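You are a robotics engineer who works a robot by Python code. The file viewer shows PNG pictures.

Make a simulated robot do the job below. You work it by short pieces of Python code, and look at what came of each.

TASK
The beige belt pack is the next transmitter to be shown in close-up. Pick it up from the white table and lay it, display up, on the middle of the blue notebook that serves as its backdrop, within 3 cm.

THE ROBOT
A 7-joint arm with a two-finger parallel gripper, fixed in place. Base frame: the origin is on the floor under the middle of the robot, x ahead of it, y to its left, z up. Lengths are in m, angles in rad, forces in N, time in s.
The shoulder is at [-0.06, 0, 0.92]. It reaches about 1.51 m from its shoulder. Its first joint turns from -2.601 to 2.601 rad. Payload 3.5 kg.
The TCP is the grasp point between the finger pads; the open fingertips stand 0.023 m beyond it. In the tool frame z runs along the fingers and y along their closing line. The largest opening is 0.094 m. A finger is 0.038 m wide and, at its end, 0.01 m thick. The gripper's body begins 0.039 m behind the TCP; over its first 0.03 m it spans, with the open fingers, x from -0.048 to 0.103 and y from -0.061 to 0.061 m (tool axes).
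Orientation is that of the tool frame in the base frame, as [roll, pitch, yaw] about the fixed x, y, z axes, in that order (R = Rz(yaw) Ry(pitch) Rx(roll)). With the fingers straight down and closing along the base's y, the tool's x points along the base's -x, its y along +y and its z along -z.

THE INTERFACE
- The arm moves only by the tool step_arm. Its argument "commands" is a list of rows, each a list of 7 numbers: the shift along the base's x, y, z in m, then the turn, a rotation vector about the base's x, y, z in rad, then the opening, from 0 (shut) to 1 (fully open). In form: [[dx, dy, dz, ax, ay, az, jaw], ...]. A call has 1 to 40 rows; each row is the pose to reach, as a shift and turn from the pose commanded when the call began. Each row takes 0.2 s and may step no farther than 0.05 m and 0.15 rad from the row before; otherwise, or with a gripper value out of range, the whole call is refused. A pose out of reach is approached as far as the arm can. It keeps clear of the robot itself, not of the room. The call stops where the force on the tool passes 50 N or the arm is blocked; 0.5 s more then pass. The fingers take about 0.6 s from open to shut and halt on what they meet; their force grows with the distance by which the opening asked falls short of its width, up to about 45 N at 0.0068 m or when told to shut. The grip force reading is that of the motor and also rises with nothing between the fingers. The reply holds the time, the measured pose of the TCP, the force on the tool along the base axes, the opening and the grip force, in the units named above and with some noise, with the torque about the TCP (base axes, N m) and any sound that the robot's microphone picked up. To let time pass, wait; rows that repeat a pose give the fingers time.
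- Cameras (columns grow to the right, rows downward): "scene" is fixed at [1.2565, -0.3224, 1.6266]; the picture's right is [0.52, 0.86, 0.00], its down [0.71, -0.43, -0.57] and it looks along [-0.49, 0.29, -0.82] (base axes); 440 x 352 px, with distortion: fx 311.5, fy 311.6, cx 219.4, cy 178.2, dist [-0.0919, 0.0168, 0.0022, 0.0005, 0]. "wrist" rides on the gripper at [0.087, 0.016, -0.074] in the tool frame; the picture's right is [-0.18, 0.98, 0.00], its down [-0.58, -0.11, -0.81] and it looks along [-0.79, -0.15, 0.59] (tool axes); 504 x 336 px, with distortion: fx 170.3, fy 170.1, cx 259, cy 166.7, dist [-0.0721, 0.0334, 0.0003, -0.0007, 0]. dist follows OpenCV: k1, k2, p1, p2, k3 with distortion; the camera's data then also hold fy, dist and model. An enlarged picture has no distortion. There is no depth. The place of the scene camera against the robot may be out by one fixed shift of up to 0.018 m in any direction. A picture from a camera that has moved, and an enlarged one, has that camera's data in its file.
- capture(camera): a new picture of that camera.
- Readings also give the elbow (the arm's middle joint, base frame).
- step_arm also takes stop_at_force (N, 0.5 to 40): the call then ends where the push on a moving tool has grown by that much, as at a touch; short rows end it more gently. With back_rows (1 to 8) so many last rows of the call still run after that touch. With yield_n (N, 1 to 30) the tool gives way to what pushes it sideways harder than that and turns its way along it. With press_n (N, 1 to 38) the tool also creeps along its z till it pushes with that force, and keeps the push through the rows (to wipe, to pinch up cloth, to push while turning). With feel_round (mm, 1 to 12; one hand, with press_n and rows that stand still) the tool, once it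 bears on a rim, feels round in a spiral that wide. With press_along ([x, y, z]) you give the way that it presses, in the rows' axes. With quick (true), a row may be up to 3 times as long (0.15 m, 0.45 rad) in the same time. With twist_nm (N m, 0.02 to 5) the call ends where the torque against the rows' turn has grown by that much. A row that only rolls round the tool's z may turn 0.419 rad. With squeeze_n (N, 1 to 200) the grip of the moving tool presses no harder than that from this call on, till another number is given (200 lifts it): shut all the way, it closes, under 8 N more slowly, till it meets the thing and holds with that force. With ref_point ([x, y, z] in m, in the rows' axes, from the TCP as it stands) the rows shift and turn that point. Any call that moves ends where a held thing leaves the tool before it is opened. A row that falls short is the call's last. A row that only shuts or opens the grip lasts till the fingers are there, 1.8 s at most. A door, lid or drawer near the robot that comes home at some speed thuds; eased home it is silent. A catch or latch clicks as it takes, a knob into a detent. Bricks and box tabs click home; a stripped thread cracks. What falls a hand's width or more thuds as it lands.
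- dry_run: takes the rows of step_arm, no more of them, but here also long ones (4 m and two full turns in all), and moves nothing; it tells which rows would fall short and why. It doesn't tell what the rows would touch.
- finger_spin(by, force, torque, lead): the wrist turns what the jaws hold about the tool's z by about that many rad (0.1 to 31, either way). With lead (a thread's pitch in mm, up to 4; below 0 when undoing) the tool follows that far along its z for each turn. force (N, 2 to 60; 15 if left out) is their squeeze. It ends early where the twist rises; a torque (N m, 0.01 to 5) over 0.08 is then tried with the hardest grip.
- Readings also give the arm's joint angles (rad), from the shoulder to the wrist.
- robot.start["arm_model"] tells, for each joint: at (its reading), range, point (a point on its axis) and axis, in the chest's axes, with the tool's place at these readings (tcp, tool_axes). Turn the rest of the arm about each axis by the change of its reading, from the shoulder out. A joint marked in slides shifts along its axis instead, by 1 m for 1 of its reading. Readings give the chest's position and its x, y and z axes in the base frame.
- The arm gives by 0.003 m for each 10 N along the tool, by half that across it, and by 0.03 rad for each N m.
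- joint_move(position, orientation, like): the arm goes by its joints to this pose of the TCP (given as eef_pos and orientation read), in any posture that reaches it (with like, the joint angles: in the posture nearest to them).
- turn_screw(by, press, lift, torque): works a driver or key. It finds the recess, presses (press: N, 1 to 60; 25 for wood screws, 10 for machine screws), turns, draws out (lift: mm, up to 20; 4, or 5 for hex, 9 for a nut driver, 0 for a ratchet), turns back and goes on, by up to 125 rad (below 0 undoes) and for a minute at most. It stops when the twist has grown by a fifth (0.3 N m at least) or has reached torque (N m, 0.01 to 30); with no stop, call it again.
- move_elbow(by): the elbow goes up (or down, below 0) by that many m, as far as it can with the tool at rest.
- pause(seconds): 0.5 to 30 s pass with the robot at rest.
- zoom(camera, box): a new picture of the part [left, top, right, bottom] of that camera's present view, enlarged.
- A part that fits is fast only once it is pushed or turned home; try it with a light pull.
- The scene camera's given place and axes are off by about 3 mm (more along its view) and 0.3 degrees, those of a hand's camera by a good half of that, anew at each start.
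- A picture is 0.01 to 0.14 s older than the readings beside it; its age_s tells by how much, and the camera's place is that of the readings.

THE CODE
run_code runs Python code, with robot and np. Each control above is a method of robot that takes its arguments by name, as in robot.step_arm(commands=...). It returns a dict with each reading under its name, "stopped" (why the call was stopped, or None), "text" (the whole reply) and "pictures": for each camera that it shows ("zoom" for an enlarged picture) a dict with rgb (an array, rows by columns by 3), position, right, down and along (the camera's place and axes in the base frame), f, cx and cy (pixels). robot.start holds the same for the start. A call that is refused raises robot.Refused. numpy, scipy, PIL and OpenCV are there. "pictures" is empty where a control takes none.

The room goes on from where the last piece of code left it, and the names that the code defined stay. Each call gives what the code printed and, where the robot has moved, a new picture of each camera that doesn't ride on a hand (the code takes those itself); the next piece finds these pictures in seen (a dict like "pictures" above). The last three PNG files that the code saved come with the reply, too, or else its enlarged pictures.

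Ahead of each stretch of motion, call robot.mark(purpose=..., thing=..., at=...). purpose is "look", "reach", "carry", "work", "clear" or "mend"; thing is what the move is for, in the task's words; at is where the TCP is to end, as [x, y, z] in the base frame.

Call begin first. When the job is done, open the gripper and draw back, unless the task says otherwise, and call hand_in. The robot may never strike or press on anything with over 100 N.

Request:
begin()

```text
The code runs in /workdir/runs/start0.
clock: 0.0
eef_pos: [0.6416, 0.4661, 0.9894]
orientation: [3.14, 0.001, -3.141]
ft_force: [0.4, 0.1, -0.6]
torque: [0.01, 0.01, 0.03]
gripper_width: 0.094
grasp_force: 0.1
joint angles: [-0.585, 1.852, 0.178, 0.159, 0.0, -1.852, 0.585]
elbow: [0.5636, 0.4117, 1.1334]
chest position: [-0.0603, 0.0014, 0.9196]
chest axes: [[1.0, -0.0002, 0.0003], [0.0002, 1.0, -0.001], [-0.0003, 0.001, 1.0]]
at 0 s; pictures: scene
```

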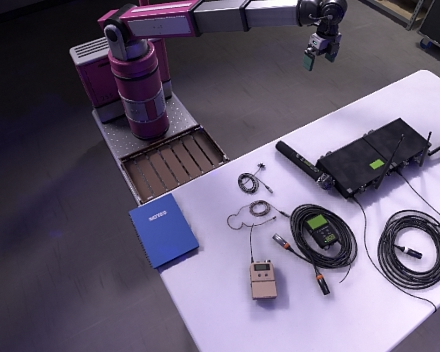

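```python
print(robot.start.keys())
print(robot.start['arm_model'])
from PIL import Image
p=robot.start['pictures']['scene']
print({k:v for k,v in p.items() if k!='rgb'})
z1=robot.zoom(camera='scene',box=[215,230,315,320])['pictures']['zoom']
z2=robot.zoom(camera='scene',box=[115,180,215,280])['pictures']['zoom']
z3=robot.zoom(camera='scene',box=[195,150,375,320])['pictures']['zoom']
for i,z in enumerate([z1,z2,z3]):
    print({k:v for k,v in z.items() if k!='rgb'}, z['rgb'].shape)
    Image.fromarray(z['rgb']).save(f'z{i}.png')
```

```text
dict_keys(['stopped', 'text', 'clock', 'eef_pos', 'orientation', 'ft_force', 'torque', 'gripper_width', 'grasp_force', 'joint angles', 'elbow', 'chest position', 'chest axes', 'pictures', 'arm_model'])
{'at': [-0.58486, 1.85179, 0.1775, 0.15848, 0.00017, -1.85162, 0.58521], 'range': [[-2.56563, 2.56563], [0.66323, 2.40855], [0.0, 0.40143], [0.0, 0.40143], [-2.86234, 2.86234], [-2.00713, 2.00713], [-3.00197, 3.00197]], 'point': [[0.0002, -0.0008, -0.1291], [0.0002, -0.0009, 0.0009], [0.479, 0.3159, 0.1668], [0.6219, 0.4105, 0.2163], [0.6219, 0.4105, 0.2163], [0.702, 0.4635, 0.244], [0.702, 0.4636, 0.179]], 'axis': [[-0.0003, 0.001, -1.0], [0.5521, -0.8338, -0.001], [0.8012, 0.5302, 0.2775], [0.8012, 0.5302, 0.2775], [0.8012, 0.5302, 0.2775], [0.5521, -0.8338, -0.001], [-0.0002, 0.0011, -1.0]], 'slides': [False, False, True, True, False, False, False], 'tcp': [0.702, 0.4637, 0.072], 'tool_axes': [[-1.0, 0.0003, 0.0002], [0.0003, 1.0, 0.0011], [-0.0002, 0.0011, -1.0]]}
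{'position': array([ 1.2565, -0.3224,  1.6266]), 'right': array([0.5166, 0.8562, 0.    ]), 'down': array([ 0.7053, -0.4255, -0.567 ]), 'along': array([-0.4854,  0.2929, -0.8238]), 'f': 311.5, 'cx': 219.4, 'cy': 178.2, 'fy': 311.6, 'dist': array([-0.0919,  0.0168,  0.0022,  0.0005,  0.    ]), 'model': 'radial', 'age_s': 0.018}
{'position': array([ 1.2565, -0.3224,  1.6266]), 'right': array([0.5166, 0.8562, 0.    ]), 'down': array([ 0.7053, -0.4255, -0.567 ]), 'along': array([-0.4854,  0.2929, -0.8238]), 'f': 1170.8, 'cx': 44.2, 'cy': -195.0, 'age_s': 0.018} (351, 440, 3)
{'position': array([ 1.2565, -0.3224,  1.6266]), 'right': array([0.5166, 0.8562, 0.    ]), 'down': array([ 0.7053, -0.4255, -0.567 ]), 'along': array([-0.4854,  0.2929, -0.8238]), 'f': 1073.4, 'cx': 410.9, 'cy': -6.2, 'age_s': 0.018} (351, 440, 3)
{'position': array([ 1.2565, -0.3224,  1.6266]), 'right': array([0.5166, 0.8562, 0.    ]), 'down': array([ 0.7053, -0.4255, -0.567 ]), 'along': array([-0.4854,  0.2929, -0.8238]), 'f': 620.2, 'cx': 83.6, 'cy': 57.7, 'age_s': 0.018} (351, 440, 3)
at 0 s; pictures: z0.png, z1.png, z2.png
```

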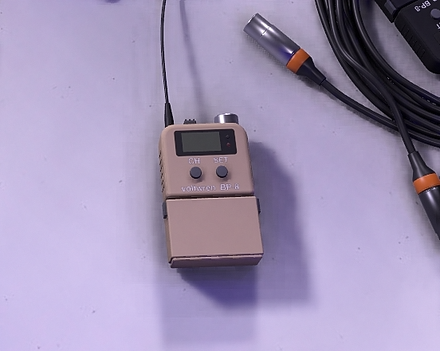

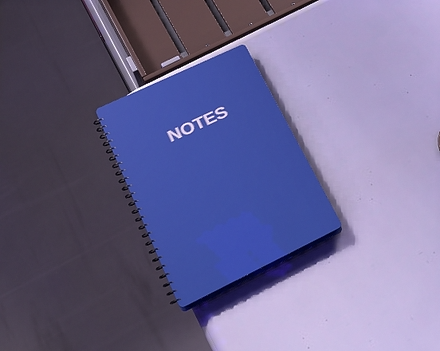

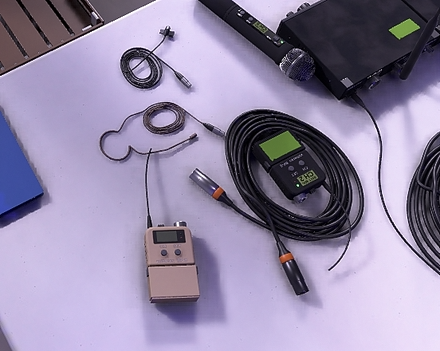

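```python
w0=robot.capture(camera='wrist')['pictures']['wrist']
print({k:v for k,v in w0.items() if k!='rgb'})
Image.fromarray(w0['rgb']).resize((1008,672),Image.LANCZOS).save('w0.png')
za=robot.zoom(camera='scene',box=[228,250,298,310])['pictures']['zoom']
zb=robot.zoom(camera='scene',box=[215,190,295,265])['pictures']['zoom']
for n,z in [('za',za),('zb',zb)]:
    print({k:v for k,v in z.items() if k!='rgb'}, z['rgb'].shape)
    Image.fromarray(z['rgb']).resize((z['rgb'].shape[1]*2,z['rgb'].shape[0]*2),Image.LANCZOS).save(n+'.png')
```

```text
{'position': array([0.5548, 0.4831, 1.0629]), 'right': array([ 0.1851,  0.9827, -0.0022]), 'down': array([ 0.5813, -0.1077,  0.8066]), 'along': array([ 0.7924, -0.1506, -0.5911]), 'f': 170.3, 'cx': 259.0, 'cy': 166.7, 'fy': 170.1, 'dist': array([-0.0721,  0.0334,  0.0003, -0.0007,  0.    ]), 'model': 'radial', 'age_s': 0.041}
{'position': array([ 1.2565, -0.3224,  1.6266]), 'right': array([0.5166, 0.8562, 0.    ]), 'down': array([ 0.7053, -0.4255, -0.567 ]), 'along': array([-0.4854,  0.2929, -0.8238]), 'f': 1757.0, 'cx': -30.6, 'cy': -406.5, 'age_s': 0.018} (351, 440, 3)
{'position': array([ 1.2565, -0.3224,  1.6266]), 'right': array([0.5166, 0.8562, 0.    ]), 'down': array([ 0.7053, -0.4255, -0.567 ]), 'along': array([-0.4854,  0.2929, -0.8238]), 'f': 1440.3, 'cx': 53.5, 'cy': -54.8, 'age_s': 0.018} (351, 440, 3)
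at 0 s; pictures: w0.png, za.png, zb.png
```

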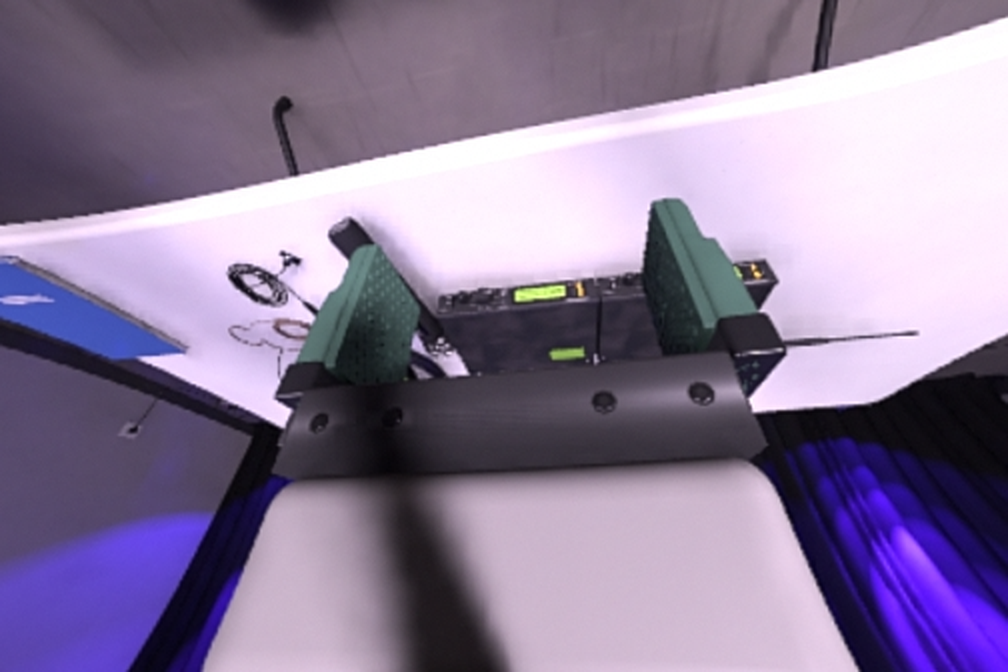

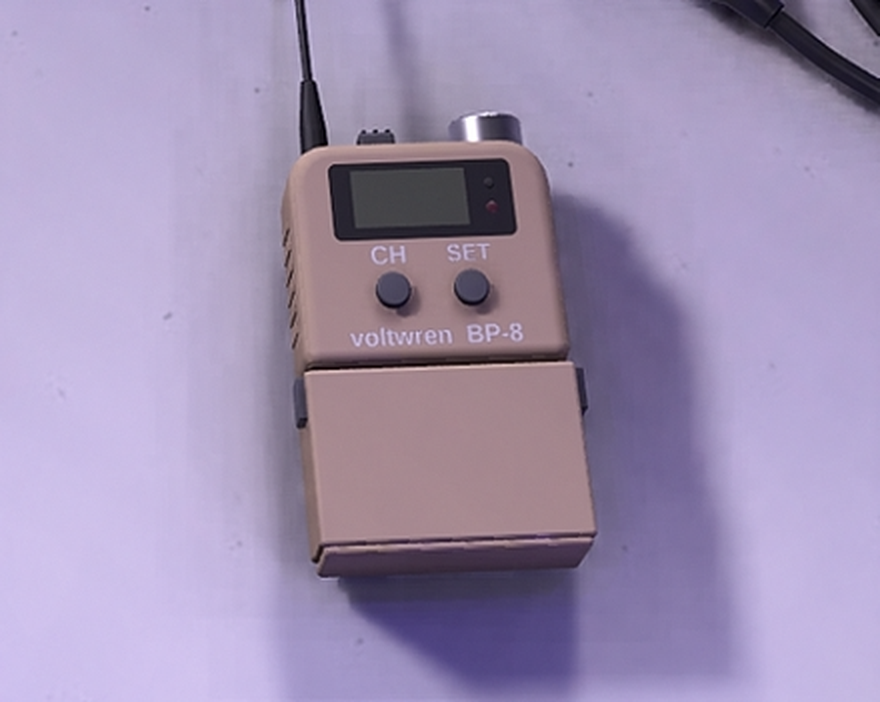

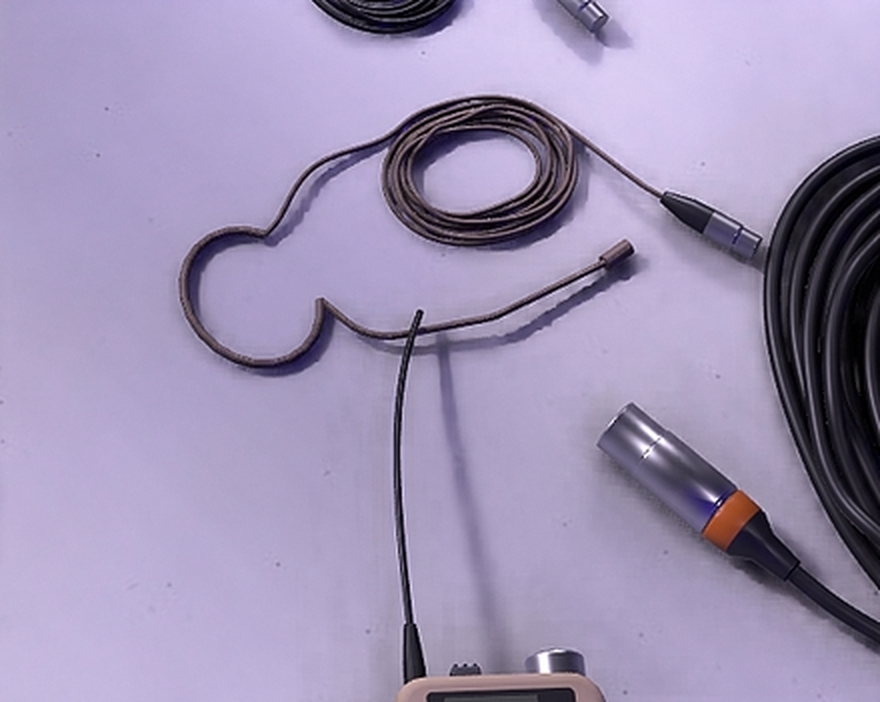

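```python
import cv2
def ray(p,u,v):
    fx=p['f']; fy=p.get('fy',fx)
    if 'dist' in p:
        K=np.array([[fx,0,p['cx']],[0,fy,p['cy']],[0,0,1.]])
        x,y=cv2.undistortPointsIter(np.array([[[u,v]]],float),K,np.array(p['dist'],float),None,None,(3,100,1e-9))[0,0]
    else:
        x=(u-p['cx'])/fx; y=(v-p['cy'])/fy
    d=x*np.array(p['right'])+y*np.array(p['down'])+np.array(p['along'])
    return np.array(p['position'],float),d/np.linalg.norm(d)
def onz(p,u,v,z):
    o,d=ray(p,u,v); return o+d*(z-o[2])/d[2]
def tri(*rs):
    A=np.zeros((3,3));b=np.zeros(3)
    for o,d in rs:
        M=np.eye(3)-np.outer(d,d);A+=M;b+=M@o
    X=np.linalg.solve(A,b)
    return X,[float(np.linalg.norm(np.cross(X-o,d))) for o,d in rs]
def proj(p,X):
    q=np.array(X)-p['position']; x=q@p['right'];y=q@p['down'];z=q@p['along']
    x/=z;y/=z
    if 'dist' in p:
        k1,k2,p1,p2,k3=p['dist'];r=x*x+y*y;s=1+k1*r+k2*r*r+k3*r**3
        x,y=x*s+2*p1*x*y+p2*(r+2*x*x),y*s+p1*(r+2*y*y)+2*p2*x*y
    return np.array([p['cx']+p['f']*x,p['cy']+p.get('fy',p['f'])*y])
def sv(z,n,s=2):
    Image.fromarray(z['rgb']).resize((z['rgb'].shape[1]*s,z['rgb'].shape[0]*s),Image.LANCZOS).save(n+'.png')
    print(n,{k:v for k,v in z.items() if k in('f','cx','cy')},z['rgb'].shape)
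wa=robot.zoom(camera='wrist',box=[0,105,170,200])['pictures']['zoom']; sv(wa,'wa')
wb=robot.zoom(camera='wrist',box=[100,100,190,185])['pictures']['zoom']; sv(wb,'wb')
zc=robot.zoom(camera='scene',box=[215,135,315,225])['pictures']['zoom']; sv(zc,'zc')
```

```text
wa {'f': 518.8, 'cx': 779.7, 'cy': 210.8} (332, 504, 3)
wb {'f': 638.9, 'cx': 692.3, 'cy': 260.5} (332, 504, 3)
zc {'f': 1201.4, 'cx': 42.0, 'cy': 168.6} (351, 440, 3)
at 0 s; pictures: wa.png, wb.png, zc.png
```

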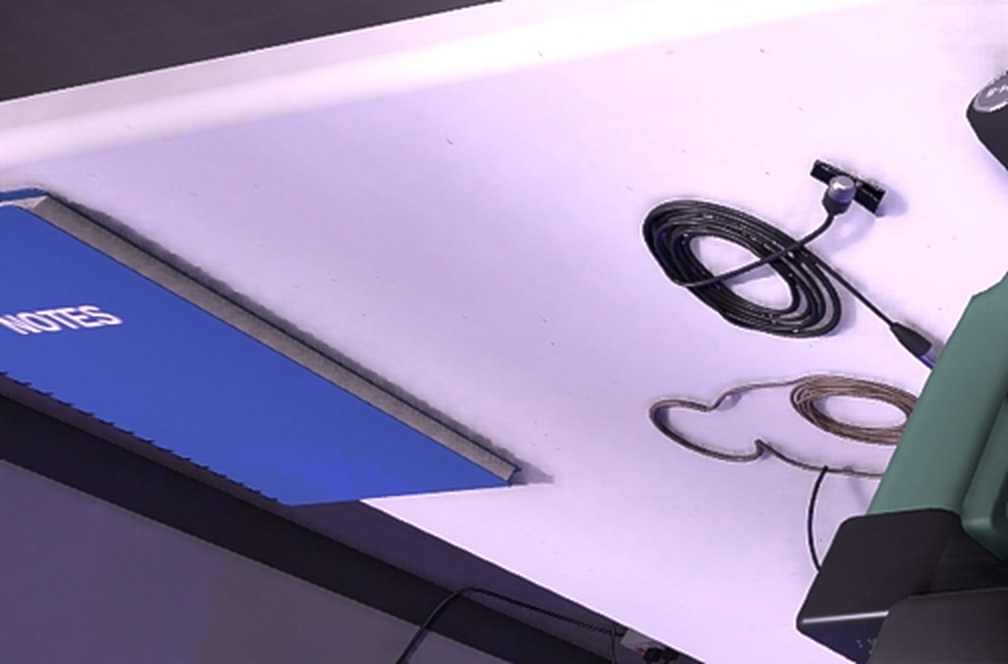

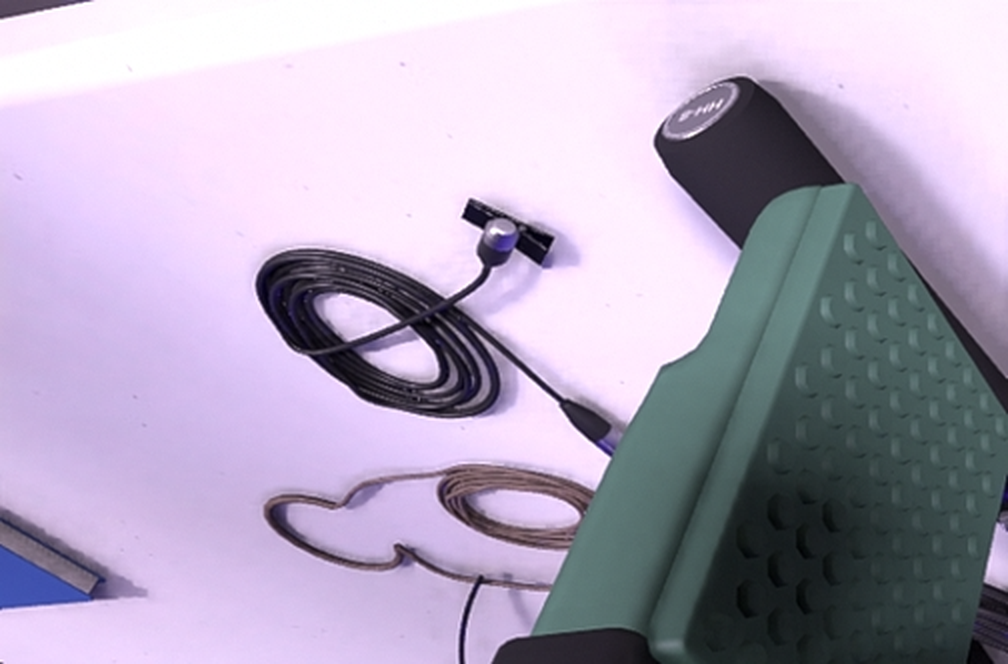

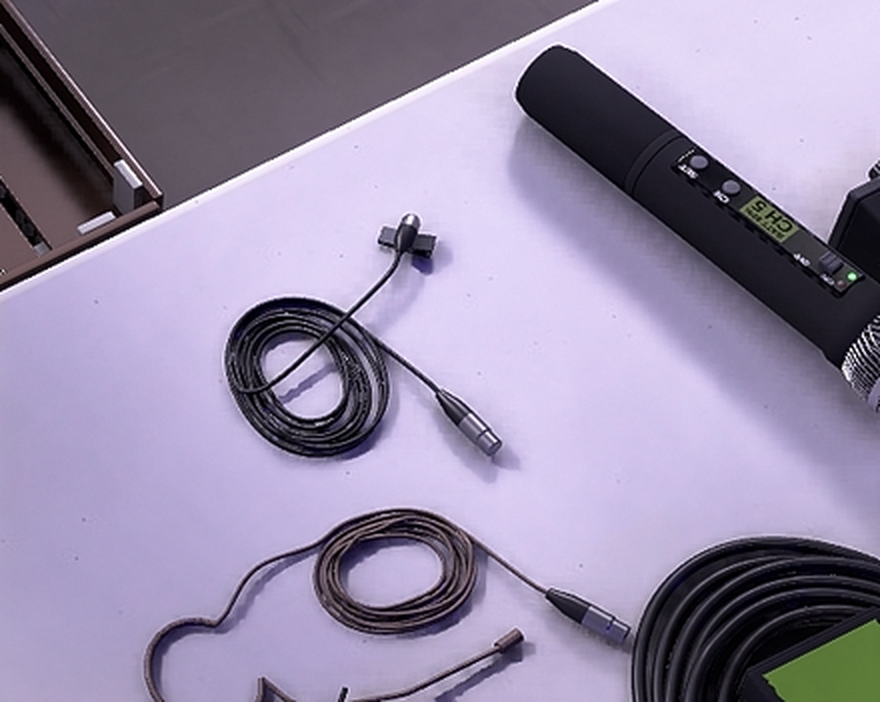

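```python
def r2(p,u,v): return ray(p,(u+.5)/2-.5,(v+.5)/2-.5)
pairs={
'lavhead':(r2(zc,410,220),r2(wb,500,233)),
'lavboot':(r2(zc,439,391),r2(wb,563,402)),
'hs_peak':(r2(zb,321,300),r2(wb,400,547)),
'hs_kink':(r2(zb,266,235),r2(wb,338,505)),
'ant tip':(r2(zb,420,312),r2(wb,481,577)),
'nb far right':(ray(z2,342,228),r2(wa,512,485)),
'nb near right':(ray(z2,245,44),r2(wa,25,205)),
'nb far left':(ray(z2,183,308),r2(wa,290,505)),
'S of notes':(ray(z2,222,113),r2(wa,105,315)),
}
for k,v in pairs.items():
    X,e=tri(*v);print(k,X.round(4),np.round(e,4))
zn=robot.zoom(camera='scene',box=[120,188,208,275])['pictures']['zoom']; sv(zn,'zn')
```

```text
lavhead [0.7662 0.1532 0.7512] [0.0054 0.0054]
lavboot [0.846  0.1119 0.7463] [0.0048 0.0048]
hs_peak [ 0.9213 -0.03    0.7422] [0.0051 0.0051]
hs_kink [ 0.8908 -0.0325  0.7416] [0.0051 0.0051]
ant tip [ 0.9434 -0.0054  0.7465] [0.0046 0.0046]
nb far right [ 0.9231 -0.1861  0.7506] [0.0042 0.0042]
nb near right [ 0.7149 -0.1757  0.7514] [0.0058 0.0058]
nb far left [ 0.9169 -0.3322  0.7515] [0.0043 0.0043]
S of notes [ 0.7709 -0.2267  0.7521] [0.0054 0.0054]
zn {'f': 1233.8, 'cx': 442.8, 'cy': -38.8} (351, 440, 3)
at 0 s; pictures: zn.png
```

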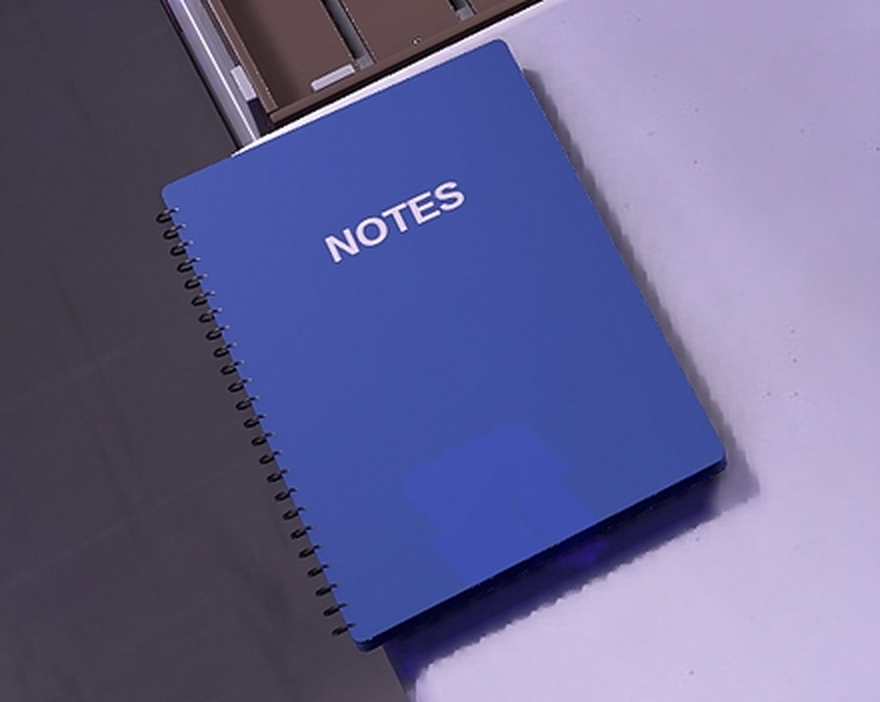

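```python
def o2(p,u,v,z): return onz(p,(u+.5)/2-.5,(v+.5)/2-.5,z)
for zt in (0.765,):
    P={'TL':(305,152),'TR':(545,146),'seamL':(305,368),'seamR':(573,362),'BL':(320,544),'BR':(597,533),'latchL0':(299,378),'latchL1':(301,425),'latchR0':(584,368),'latchR1':(587,412),'CH':(393,288),'SET':(471,285)}
    for k,(u,v) in P.items(): print(k,o2(za,u,v,zt).round(4))
N=[o2(zn,u,v,0.751) for u,v in [(158,188),(507,36),(728,458),(358,646)]]
print(np.round(N,4),np.mean(N,0))
print([np.linalg.norm(N[i]-N[(i+1)%4]) for i in range(4)])
zg=robot.zoom(camera='scene',box=[290,10,360,80])['pictures']['zoom']; sv(zg,'zg')
print(proj(zg,[0.6416,0.4661,0.9894])*2)
for s in (-1,1):
    for xx in (-.019,.019): print(proj(zg,[0.6416+xx,0.4661+s*0.047,0.9894-0.023])*2)
```

```text
TL [ 1.0471 -0.0891  0.765 ]
TR [ 1.0769 -0.0367  0.765 ]
seamL [ 1.0911 -0.1193  0.765 ]
seamR [ 1.1234 -0.063   0.765 ]
BL [ 1.1266 -0.1394  0.765 ]
BR [ 1.1583 -0.0822  0.765 ]
latchL0 [ 1.0923 -0.1219  0.765 ]
latchL1 [ 1.1017 -0.1278  0.765 ]
latchR0 [ 1.126  -0.0616  0.765 ]
latchR1 [ 1.1347 -0.0673  0.765 ]
CH [ 1.0863 -0.0899  0.765 ]
SET [ 1.0956 -0.0731  0.765 ]
[[ 0.7002 -0.3278  0.751 ]
 [ 0.7079 -0.1762  0.751 ]
 [ 0.9184 -0.1876  0.751 ]
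 [ 0.9122 -0.3357  0.751 ]] [ 0.80968168 -0.25682386  0.751     ]
[np.float64(0.15175106628033488), np.float64(0.21083691747302843), np.float64(0.1482388145845201), np.float64(0.21210205314076538)]
zg {'f': 1415.6, 'cx': -277.9, 'cy': 803.9} (351, 440, 3)
[404.06243198 512.47448181]
[258.52238865 579.26082007]
[325.73987371 633.44351164]
[445.92105457 501.7982178 ]
[514.62849444 553.27122888]
at 0 s; pictures: zg.png
```

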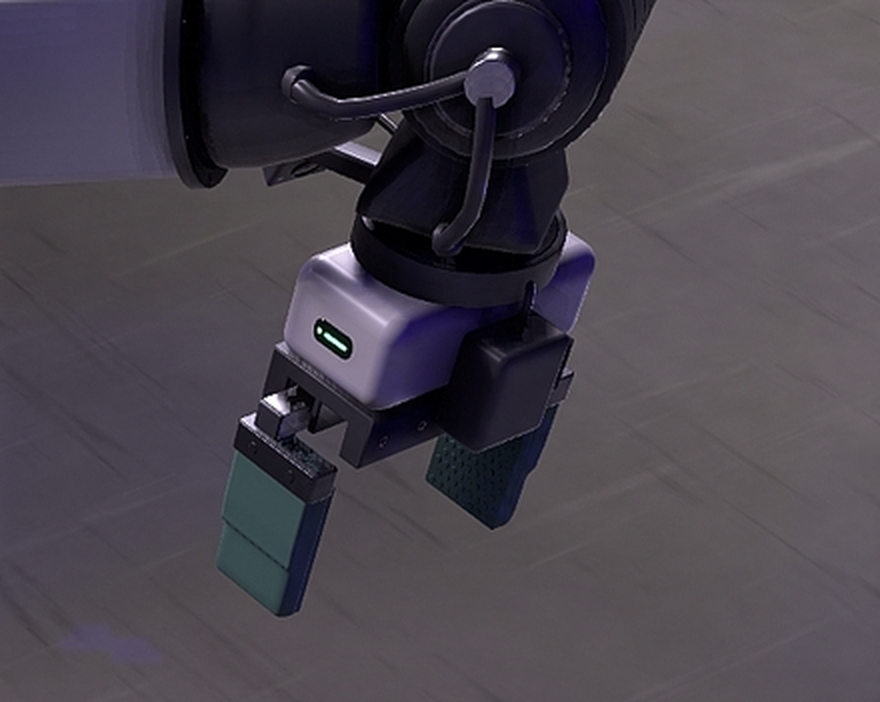

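```python
from scipy.optimize import least_squares
tips=[(np.array([0.6416+.019,0.4661-.047,0.9664]),r2(zg,300,614)),(np.array([0.6416-.019,0.4661+.047,0.9664]),r2(zg,424,481)),(np.array([0.6416+.019,0.4661+.047,0.9664]),r2(zg,495,531))]
def res(s):
    r=[]
    for X,(o,d) in tips: r+=list(np.cross(X-o-s,d))
    for k,(a,b) in pairs.items():
        n=np.cross(a[1],b[1]);n/=np.linalg.norm(n); r.append((a[0]+s-b[0])@n*0.6)
    r+=list(s*0.1)
    return r
S=least_squares(res,np.zeros(3)).x;print(S,np.round(res(S),4))
for k,(a,b) in pairs.items():
    X,e=tri((a[0]+S,a[1]),b);print(k,X.round(4),np.round(e,4))
zr=robot.zoom(camera='scene',box=[310,100,440,215])['pictures']['zoom']; sv(zr,'zr')
wr=robot.zoom(camera='wrist',box=[200,100,480,230])['pictures']['zoom']; sv(wr,'wr')
```

```text
[ 0.01148672  0.00146534 -0.002464  ] [-0.0011  0.0001  0.0011  0.0001  0.0004  0.0005  0.0008  0.0004 -0.0003
  0.0004 -0.0002  0.     -0.     -0.0004 -0.0013  0.0004 -0.0013 -0.0001
  0.0011  0.0001 -0.0002]
lavhead [0.7726 0.1527 0.7472] [0.0004 0.0004]
lavboot [0.8531 0.1109 0.7425] [0.0001 0.0001]
hs_peak [ 0.9284 -0.0313  0.739 ] [0. 0.]
hs_kink [ 0.8976 -0.0336  0.7382] [0. 0.]
ant tip [ 0.9508 -0.0068  0.7433] [0.0004 0.0004]
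nb far right [ 0.9296 -0.1872  0.7475] [0.0011 0.0011]
nb near right [ 0.7199 -0.1759  0.7479] [0.0003 0.0003]
nb far left [ 0.923  -0.3334  0.7482] [0.0011 0.0011]
S of notes [ 0.7762 -0.2272  0.7486] [0.0001 0.0001]
zr {'f': 902.8, 'cx': -249.4, 'cy': 240.2} (351, 440, 3)
wr {'f': 299.3, 'cx': 105.5, 'cy': 168.9} (332, 504, 3)
at 0 s; pictures: zr.png, wr.png
```

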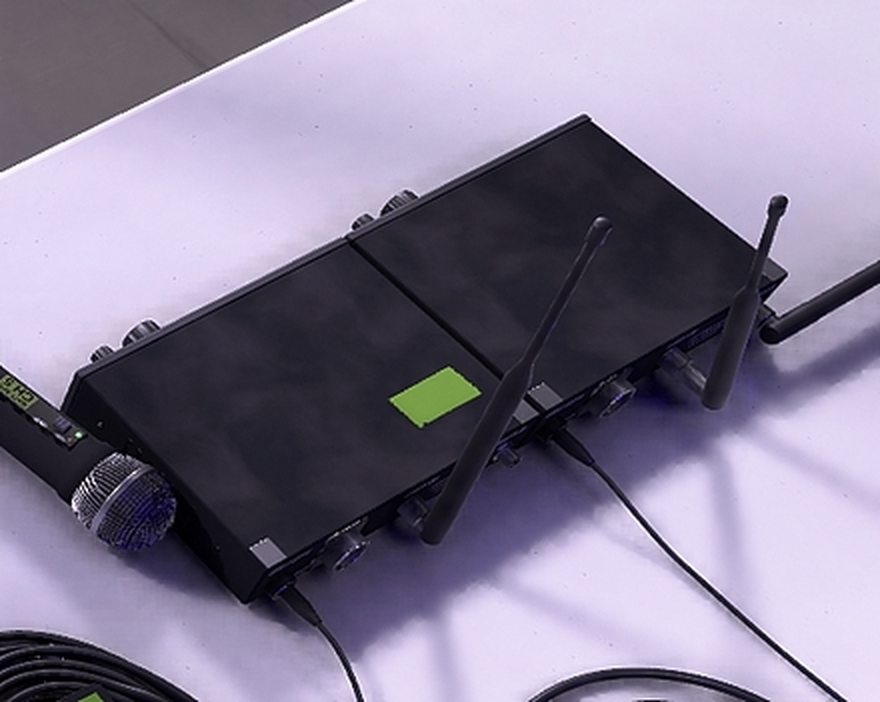

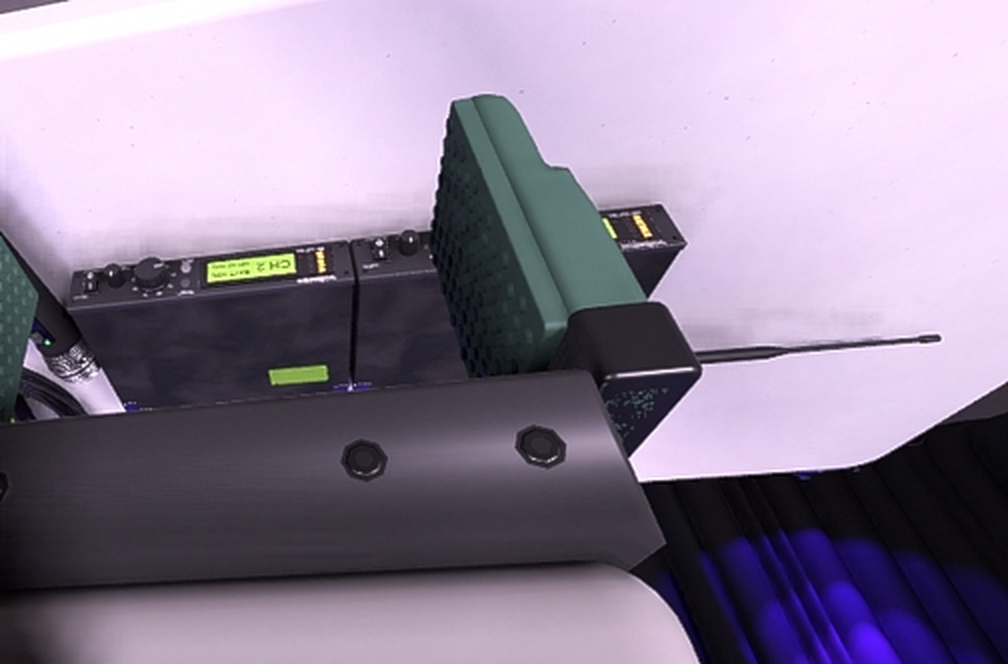

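```python
from scipy.spatial.transform import Rotation as Rot
def sc(p):
    q=dict(p);q['position']=np.array(p['position'])+S;return q
zaS=sc(za)
Q={k:o2(zaS,u,v,0.763) for k,(u,v) in P.items()}
for k in Q: print(k,Q[k].round(4))
ax=(Q['BL']-Q['seamL'])+(Q['BR']-Q['seamR']); wd=(Q['seamR']-Q['seamL'])+(Q['BR']-Q['BL'])
print(np.degrees(np.arctan2(ax[1],ax[0])),np.degrees(np.arctan2(wd[1],wd[0]))-90)
yaw=np.radians(-29.4)
a=np.array([np.cos(yaw),np.sin(yaw),0])
G=(Q['seamL']+Q['seamR'])/2-a*0.026;print('G',G)
print('ant base',o2(sc(zr),432,535,0.76))
cmd=np.array([0.6416,0.4661,0.9894])
def smooth(t): return t*t*(3-2*t)
def bez(ps,t):
    ps=[np.array(p,float) for p in ps]
    while len(ps)>1: ps=[(1-t)*a+t*b for a,b in zip(ps,ps[1:])]
    return ps[0]
def path(ps,n):
    ts=np.linspace(0,1,400);B=np.array([bez(ps,t) for t in ts]);L=np.r_[0,np.cumsum(np.linalg.norm(np.diff(B,axis=0),axis=1))]
    out=[]
    for i in range(1,n+1):
        t=i/n; s=0.35*t+0.65*smooth(t)
        out.append((np.array([np.interp(s*L[-1],L,B[:,j]) for j in range(3)]),s))
    return out
pre=np.array([G[0],G[1],0.86])
rows=[list(p-cmd)+[0,0,yaw*s,1.0] for p,s in path([cmd,[0.95,0.09,0.99],[G[0],G[1],0.96],pre],22)]
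print(np.linalg.norm(np.diff(np.array([[0]*7]+rows)[:,:3],axis=0),axis=1).round(3))
print(robot.dry_run(commands=rows)['text'])
```

```text
TL [ 1.0587 -0.0878  0.763 ]
TR [ 1.0885 -0.0354  0.763 ]
seamL [ 1.1027 -0.118   0.763 ]
seamR [ 1.135  -0.0617  0.763 ]
BL [ 1.1382 -0.1381  0.763 ]
BR [ 1.1698 -0.0808  0.763 ]
latchL0 [ 1.1039 -0.1206  0.763 ]
latchL1 [ 1.1133 -0.1264  0.763 ]
latchR0 [ 1.1375 -0.0603  0.763 ]
latchR1 [ 1.1462 -0.0659  0.763 ]
CH [ 1.0979 -0.0886  0.763 ]
SET [ 1.1071 -0.0718  0.763 ]
-29.17837239830574 -29.38400643672935
G [ 1.09618469 -0.07705323  0.763     ]
ant base [1.06438628 0.42038573 0.76      ]
[0.015 0.02  0.025 0.03  0.034 0.037 0.04  0.042 0.044 0.045 0.045 0.045
 0.045 0.044 0.042 0.04  0.037 0.034 0.03  0.025 0.02  0.015]
every row is in reach
at 0 s; pictures: scene
```

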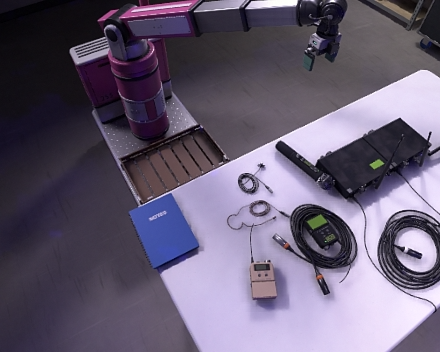

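```python
robot.mark(purpose='reach',thing='beige belt pack',at=[float(G[0]),float(G[1]),0.765])
r=robot.step_arm(commands=rows);print(r['text'])
cmd=pre.copy()
w1=robot.capture(camera='wrist')['pictures']['wrist'];sv(w1,'w1')
print({k:v for k,v in w1.items() if k!='rgb'})
c=proj(w1,G);print(c)
wz=robot.zoom(camera='wrist',box=[int(c[0]-70),int(c[1]-45),int(c[0]+70),int(c[1]+60)])['pictures']['zoom'];sv(wz,'wz')
```

```text
clock: 5.2
eef_pos: [1.0952, -0.0774, 0.8605]
orientation: [3.138, 0.0, 2.628]
ft_force: [-0.2, -0.4, 0.6]
torque: [0.0, 0.04, -0.05]
gripper_width: 0.094
grasp_force: 0.0
joint angles: [0.068, 1.669, 0.319, 0.304, 0.003, -1.667, 0.449]
elbow: [0.9961, -0.0658, 1.0242]
joints allow a turn about the tool's z of: [2.443, -3.316]
chest position: [-0.0588, -0.0002, 0.9187]
chest axes: [[1.0, 0.0, 0.0], [0.0, 1.0, -0.0001], [0.0, 0.0001, 1.0]]
w1 {'f': 170.3, 'cx': 259.0, 'cy': 166.7} (336, 504, 3)
{'position': array([ 1.0273, -0.02  ,  0.9346]), 'right': array([0.6453, 0.7639, 0.004 ]), 'down': array([ 0.4496, -0.3841,  0.8064]), 'along': array([ 0.6175, -0.5186, -0.5913]), 'f': 170.3, 'cx': 259.0, 'cy': 166.7, 'fy': 170.1, 'dist': array([-0.0721,  0.0334,  0.0003, -0.0007,  0.    ]), 'model': 'radial', 'age_s': 0.047}
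[259.14673682  84.26356914]
wz {'f': 513.4, 'cx': 251.5, 'cy': 400.4} (332, 504, 3)
at 5 s; pictures: scene, w1.png, wz.png
```

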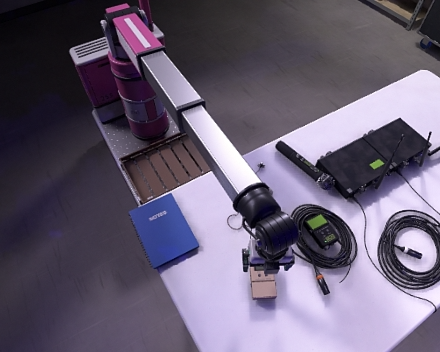

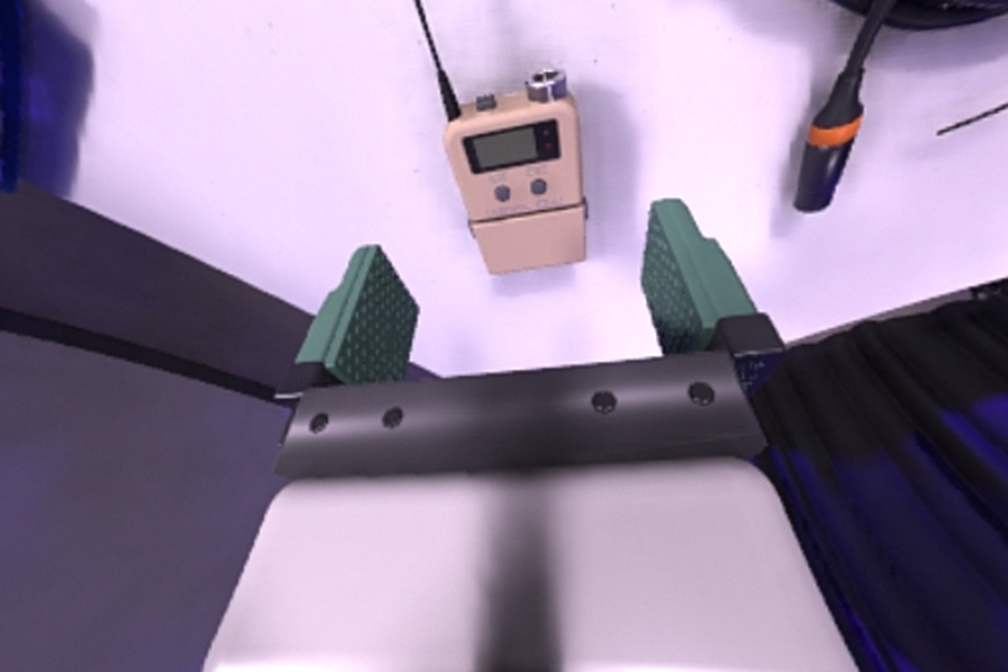

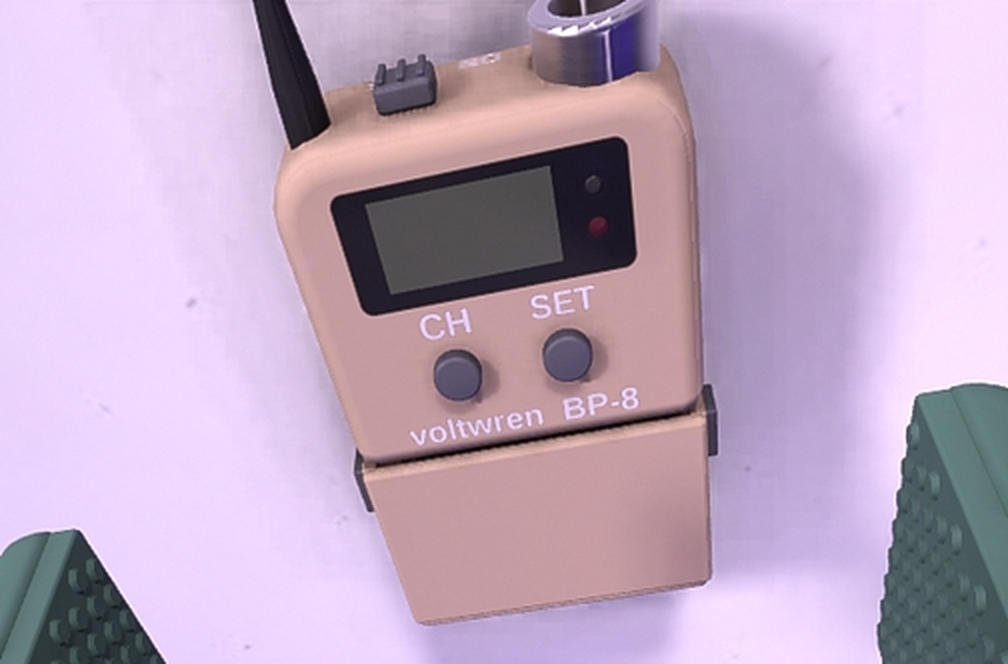

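```python
pp={
'CH':((393,288),(458,377)),
'SET':((471,285),(568,357)),
'redled':((491,206),(598,226)),
'greyled':((489,182),(592,184)),
'lcdTL':((350,170),(366,204)),
'lcdTR':((465,168),(551,166)),
'lcdBR':((470,224),(563,261)),
'lcdBL':((354,228),(391,294)),
'doorTL':((306,371),(366,470)),
'doorTR':((574,364),(706,416)),
'doorBL':((321,543),(417,622)),
'doorBR':((596,533),(709,580)),
'speck':((167,316),(191,302)),
}
T={}
for k,(s_,w_) in pp.items():
    X,e=tri(r2(zaS,*s_),r2(wz,*w_));T[k]=X;print(k,X.round(4),np.round(e,4))
# wrist-only outline
zt=np.mean([T[k][2] for k in ['lcdTL','lcdTR','lcdBR','lcdBL','doorTL','doorTR','doorBL','doorBR']]);print(zt)
b=np.array([-a[1],a[0],0]); tcp=np.array(r['eef_pos'])
for k,(u,v),dz in [('doorTL',(366,470),0),('doorTR',(706,416),0),('doorBL',(417,622),0),('doorBR',(709,580),0),('latchL',(358,455),-.004),('latchR',(711,385),-.004),('latchLend',(368,511),-.004),('latchRend',(714,454),-.004),('topmid',(480,115),0),('sideL',(276,210),-.004),('sideR',(694,140),-.004)]:
    X=o2(wz,u,v,zt+dz);print(k,X.round(4),'along',round((X-tcp)@a,4),'across',round((X-tcp)@b,4))
zs=robot.zoom(camera='scene',box=[228,240,308,310])['pictures']['zoom'];sv(zs,'zs')
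```

```text
CH [ 1.0992 -0.0903  0.7696] [0.0001 0.0001]
SET [ 1.1085 -0.0736  0.7696] [0.0002 0.0002]
redled [ 1.095  -0.0574  0.7681] [0.0002 0.0002]
greyled [ 1.0897 -0.0544  0.7679] [0. 0.]
lcdTL [ 1.0695 -0.0823  0.7684] [0. 0.]
lcdTR [ 1.0837 -0.0575  0.7681] [0.0001 0.0001]
lcdBR [ 1.0958 -0.0646  0.7682] [0. 0.]
lcdBL [ 1.0819 -0.0895  0.7679] [0.0001 0.0001]
doorTL [ 1.1039 -0.1187  0.7654] [0.0001 0.0001]
doorTR [ 1.136  -0.0624  0.7658] [0.0002 0.0002]
doorBL [ 1.1386 -0.1385  0.7664] [0. 0.]
doorBR [ 1.1701 -0.0821  0.7667] [0.0001 0.0001]
speck [ 1.0685 -0.134   0.7354] [0.0003 0.0003]
0.7671079156435961
doorTL [ 1.1032 -0.1177  0.7671] along 0.0267 across -0.0312
doorTR [ 1.1353 -0.062   0.7671] along 0.0274 across 0.0331
doorBL [ 1.1381 -0.138   0.7671] along 0.0671 across -0.0317
doorBR [ 1.1697 -0.082   0.7671] along 0.0672 across 0.0326
latchL [ 1.1016 -0.1187  0.7631] along 0.0259 across -0.0328
latchR [ 1.133  -0.059   0.7631] along 0.0239 across 0.0346
latchLend [ 1.1121 -0.1269  0.7631] along 0.039 across -0.0348
latchRend [ 1.146  -0.0661  0.7631] along 0.0388 across 0.0348
topmid [ 1.0721 -0.0614  0.7671] along -0.028 across 0.0026
sideL [ 1.0623 -0.0957  0.7631] along -0.0197 across -0.0321
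sideR [ 1.0965 -0.04    0.7631] along -0.0173 across 0.0332
zs {'f': 1505.1, 'cx': -19.6, 'cy': -299.3} (351, 440, 3)
at 5 s; pictures: zs.png
```

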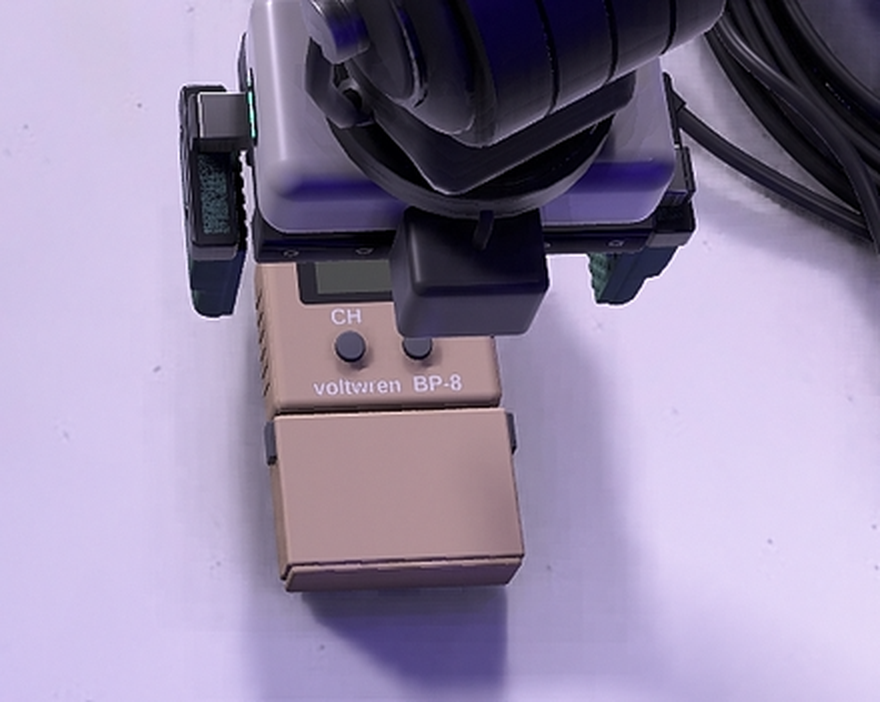

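```python
gr=np.array([cmd[0],cmd[1],0.765])-a*0.002
robot.mark(purpose='reach',thing='beige belt pack',at=gr.tolist())
rows=[list(p-cmd)+[0,0,0,1.0] for p,s in path([cmd,gr],6)]
r=robot.step_arm(commands=rows);print(r['text'])
cmd=gr.copy()
w2=robot.capture(camera='wrist')['pictures']['wrist'];sv(w2,'w2')
wz2=robot.zoom(camera='wrist',box=[150,60,390,220])['pictures']['zoom'];sv(wz2,'wz2')
zs=robot.zoom(camera='scene',box=[228,240,308,310])['pictures']['zoom'];sv(zs,'zs')
```

```text
clock: 6.8
eef_pos: [1.0937, -0.0779, 0.7659]
orientation: [3.14, 0.0, 2.628]
ft_force: [-0.6, -0.7, 0.2]
torque: [-0.01, 0.0, -0.02]
gripper_width: 0.094
grasp_force: 0.0
joint angles: [0.068, 1.587, 0.316, 0.3, 0.003, -1.585, 0.447]
elbow: [0.9943, -0.0718, 0.9373]
joints allow a turn about the tool's z of: [2.443, -3.316]
chest position: [-0.0588, -0.0002, 0.9187]
chest axes: [[1.0, 0.0, 0.0], [0.0, 1.0, -0.0001], [0.0, 0.0001, 1.0]]
w2 {'f': 170.3, 'cx': 259.0, 'cy': 166.7} (336, 504, 3)
wz2 {'f': 339.0, 'cx': 228.4, 'cy': 221.6} (332, 504, 3)
zs {'f': 1505.1, 'cx': -19.6, 'cy': -299.3} (351, 440, 3)
at 7 s; pictures: scene, w2.png, wz2.png, zs.png
```

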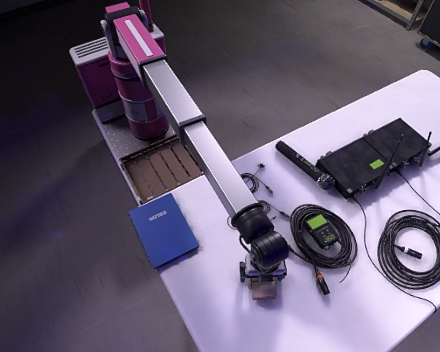

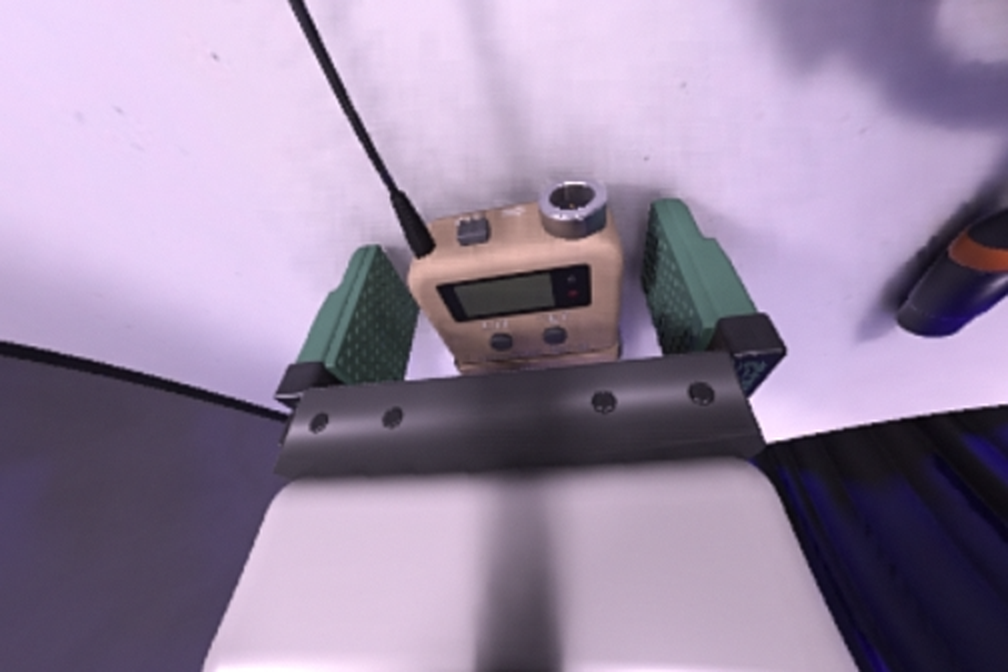

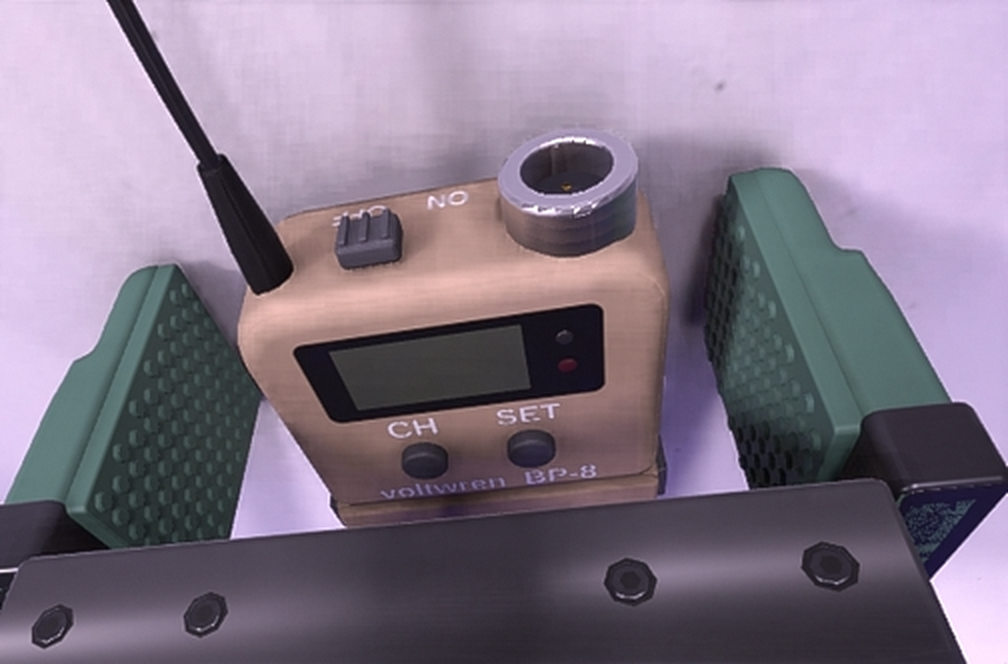

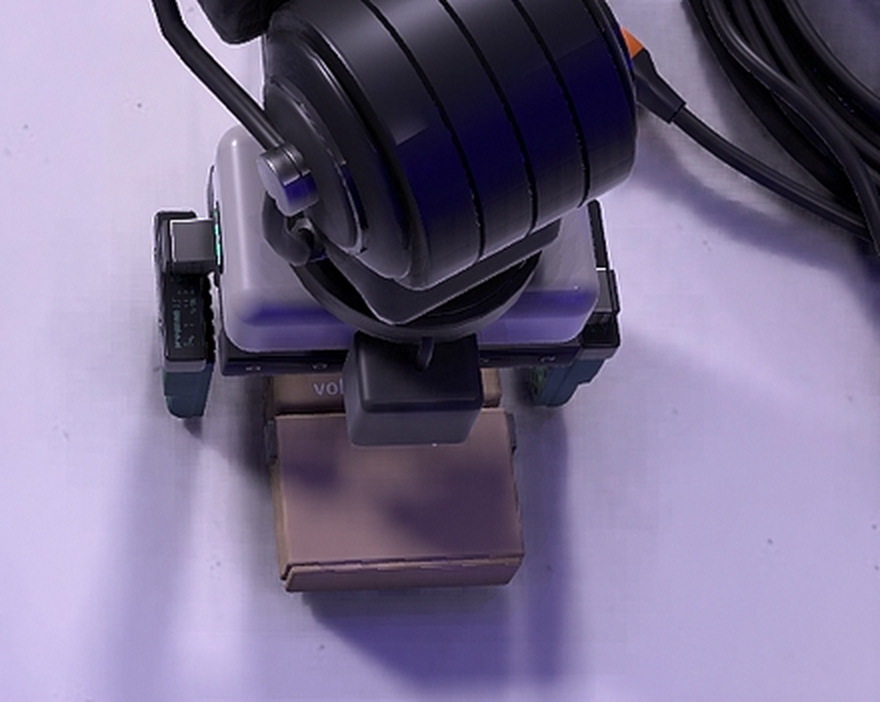

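```python
r=robot.step_arm(commands=[[0,0,0,0,0,0,0.0]],squeeze_n=20);print(r['text'])
wz3=robot.zoom(camera='wrist',box=[150,60,390,220])['pictures']['zoom'];sv(wz3,'wz3')
zs=robot.zoom(camera='scene',box=[228,240,308,310])['pictures']['zoom'];sv(zs,'zs')
znS=sc(zn)
N=[o2(znS,u,v,0.748) for u,v in [(158,188),(507,36),(728,458),(358,646)]]
NC=np.mean(N,0);print(np.round(N,4),NC)
d=(N[2]-N[1])+(N[3]-N[0]);print(np.degrees(np.arctan2(d[1],d[0])))
```

```text
clock: 9.0
eef_pos: [1.094, -0.0778, 0.7657]
orientation: [3.14, 0.0, 2.628]
ft_force: [-0.1, -0.6, 1.3]
mean force: [-0.13, -0.08, 0.05]
torque: [-0.01, 0.02, -0.01]
gripper_width: 0.0648
grasp_force: 17.3
joint angles: [0.068, 1.587, 0.316, 0.3, 0.002, -1.585, 0.447]
elbow: [0.9943, -0.0718, 0.9373]
joints allow a turn about the tool's z of: [2.443, -3.316]
chest position: [-0.0588, -0.0002, 0.9187]
chest axes: [[1.0, 0.0, 0.0], [0.0, 1.0, -0.0001], [0.0, 0.0001, 1.0]]
wz3 {'f': 339.0, 'cx': 228.4, 'cy': 221.6} (332, 504, 3)
zs {'f': 1505.1, 'cx': -19.6, 'cy': -299.3} (351, 440, 3)
[[ 0.7114 -0.3263  0.748 ]
 [ 0.719  -0.1747  0.748 ]
 [ 0.9297 -0.186   0.748 ]
 [ 0.9235 -0.3342  0.748 ]] [ 0.82089489 -0.25531838  0.748     ]
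-2.6088516984628836
at 9 s; pictures: scene, wz3.png, zs.png
```

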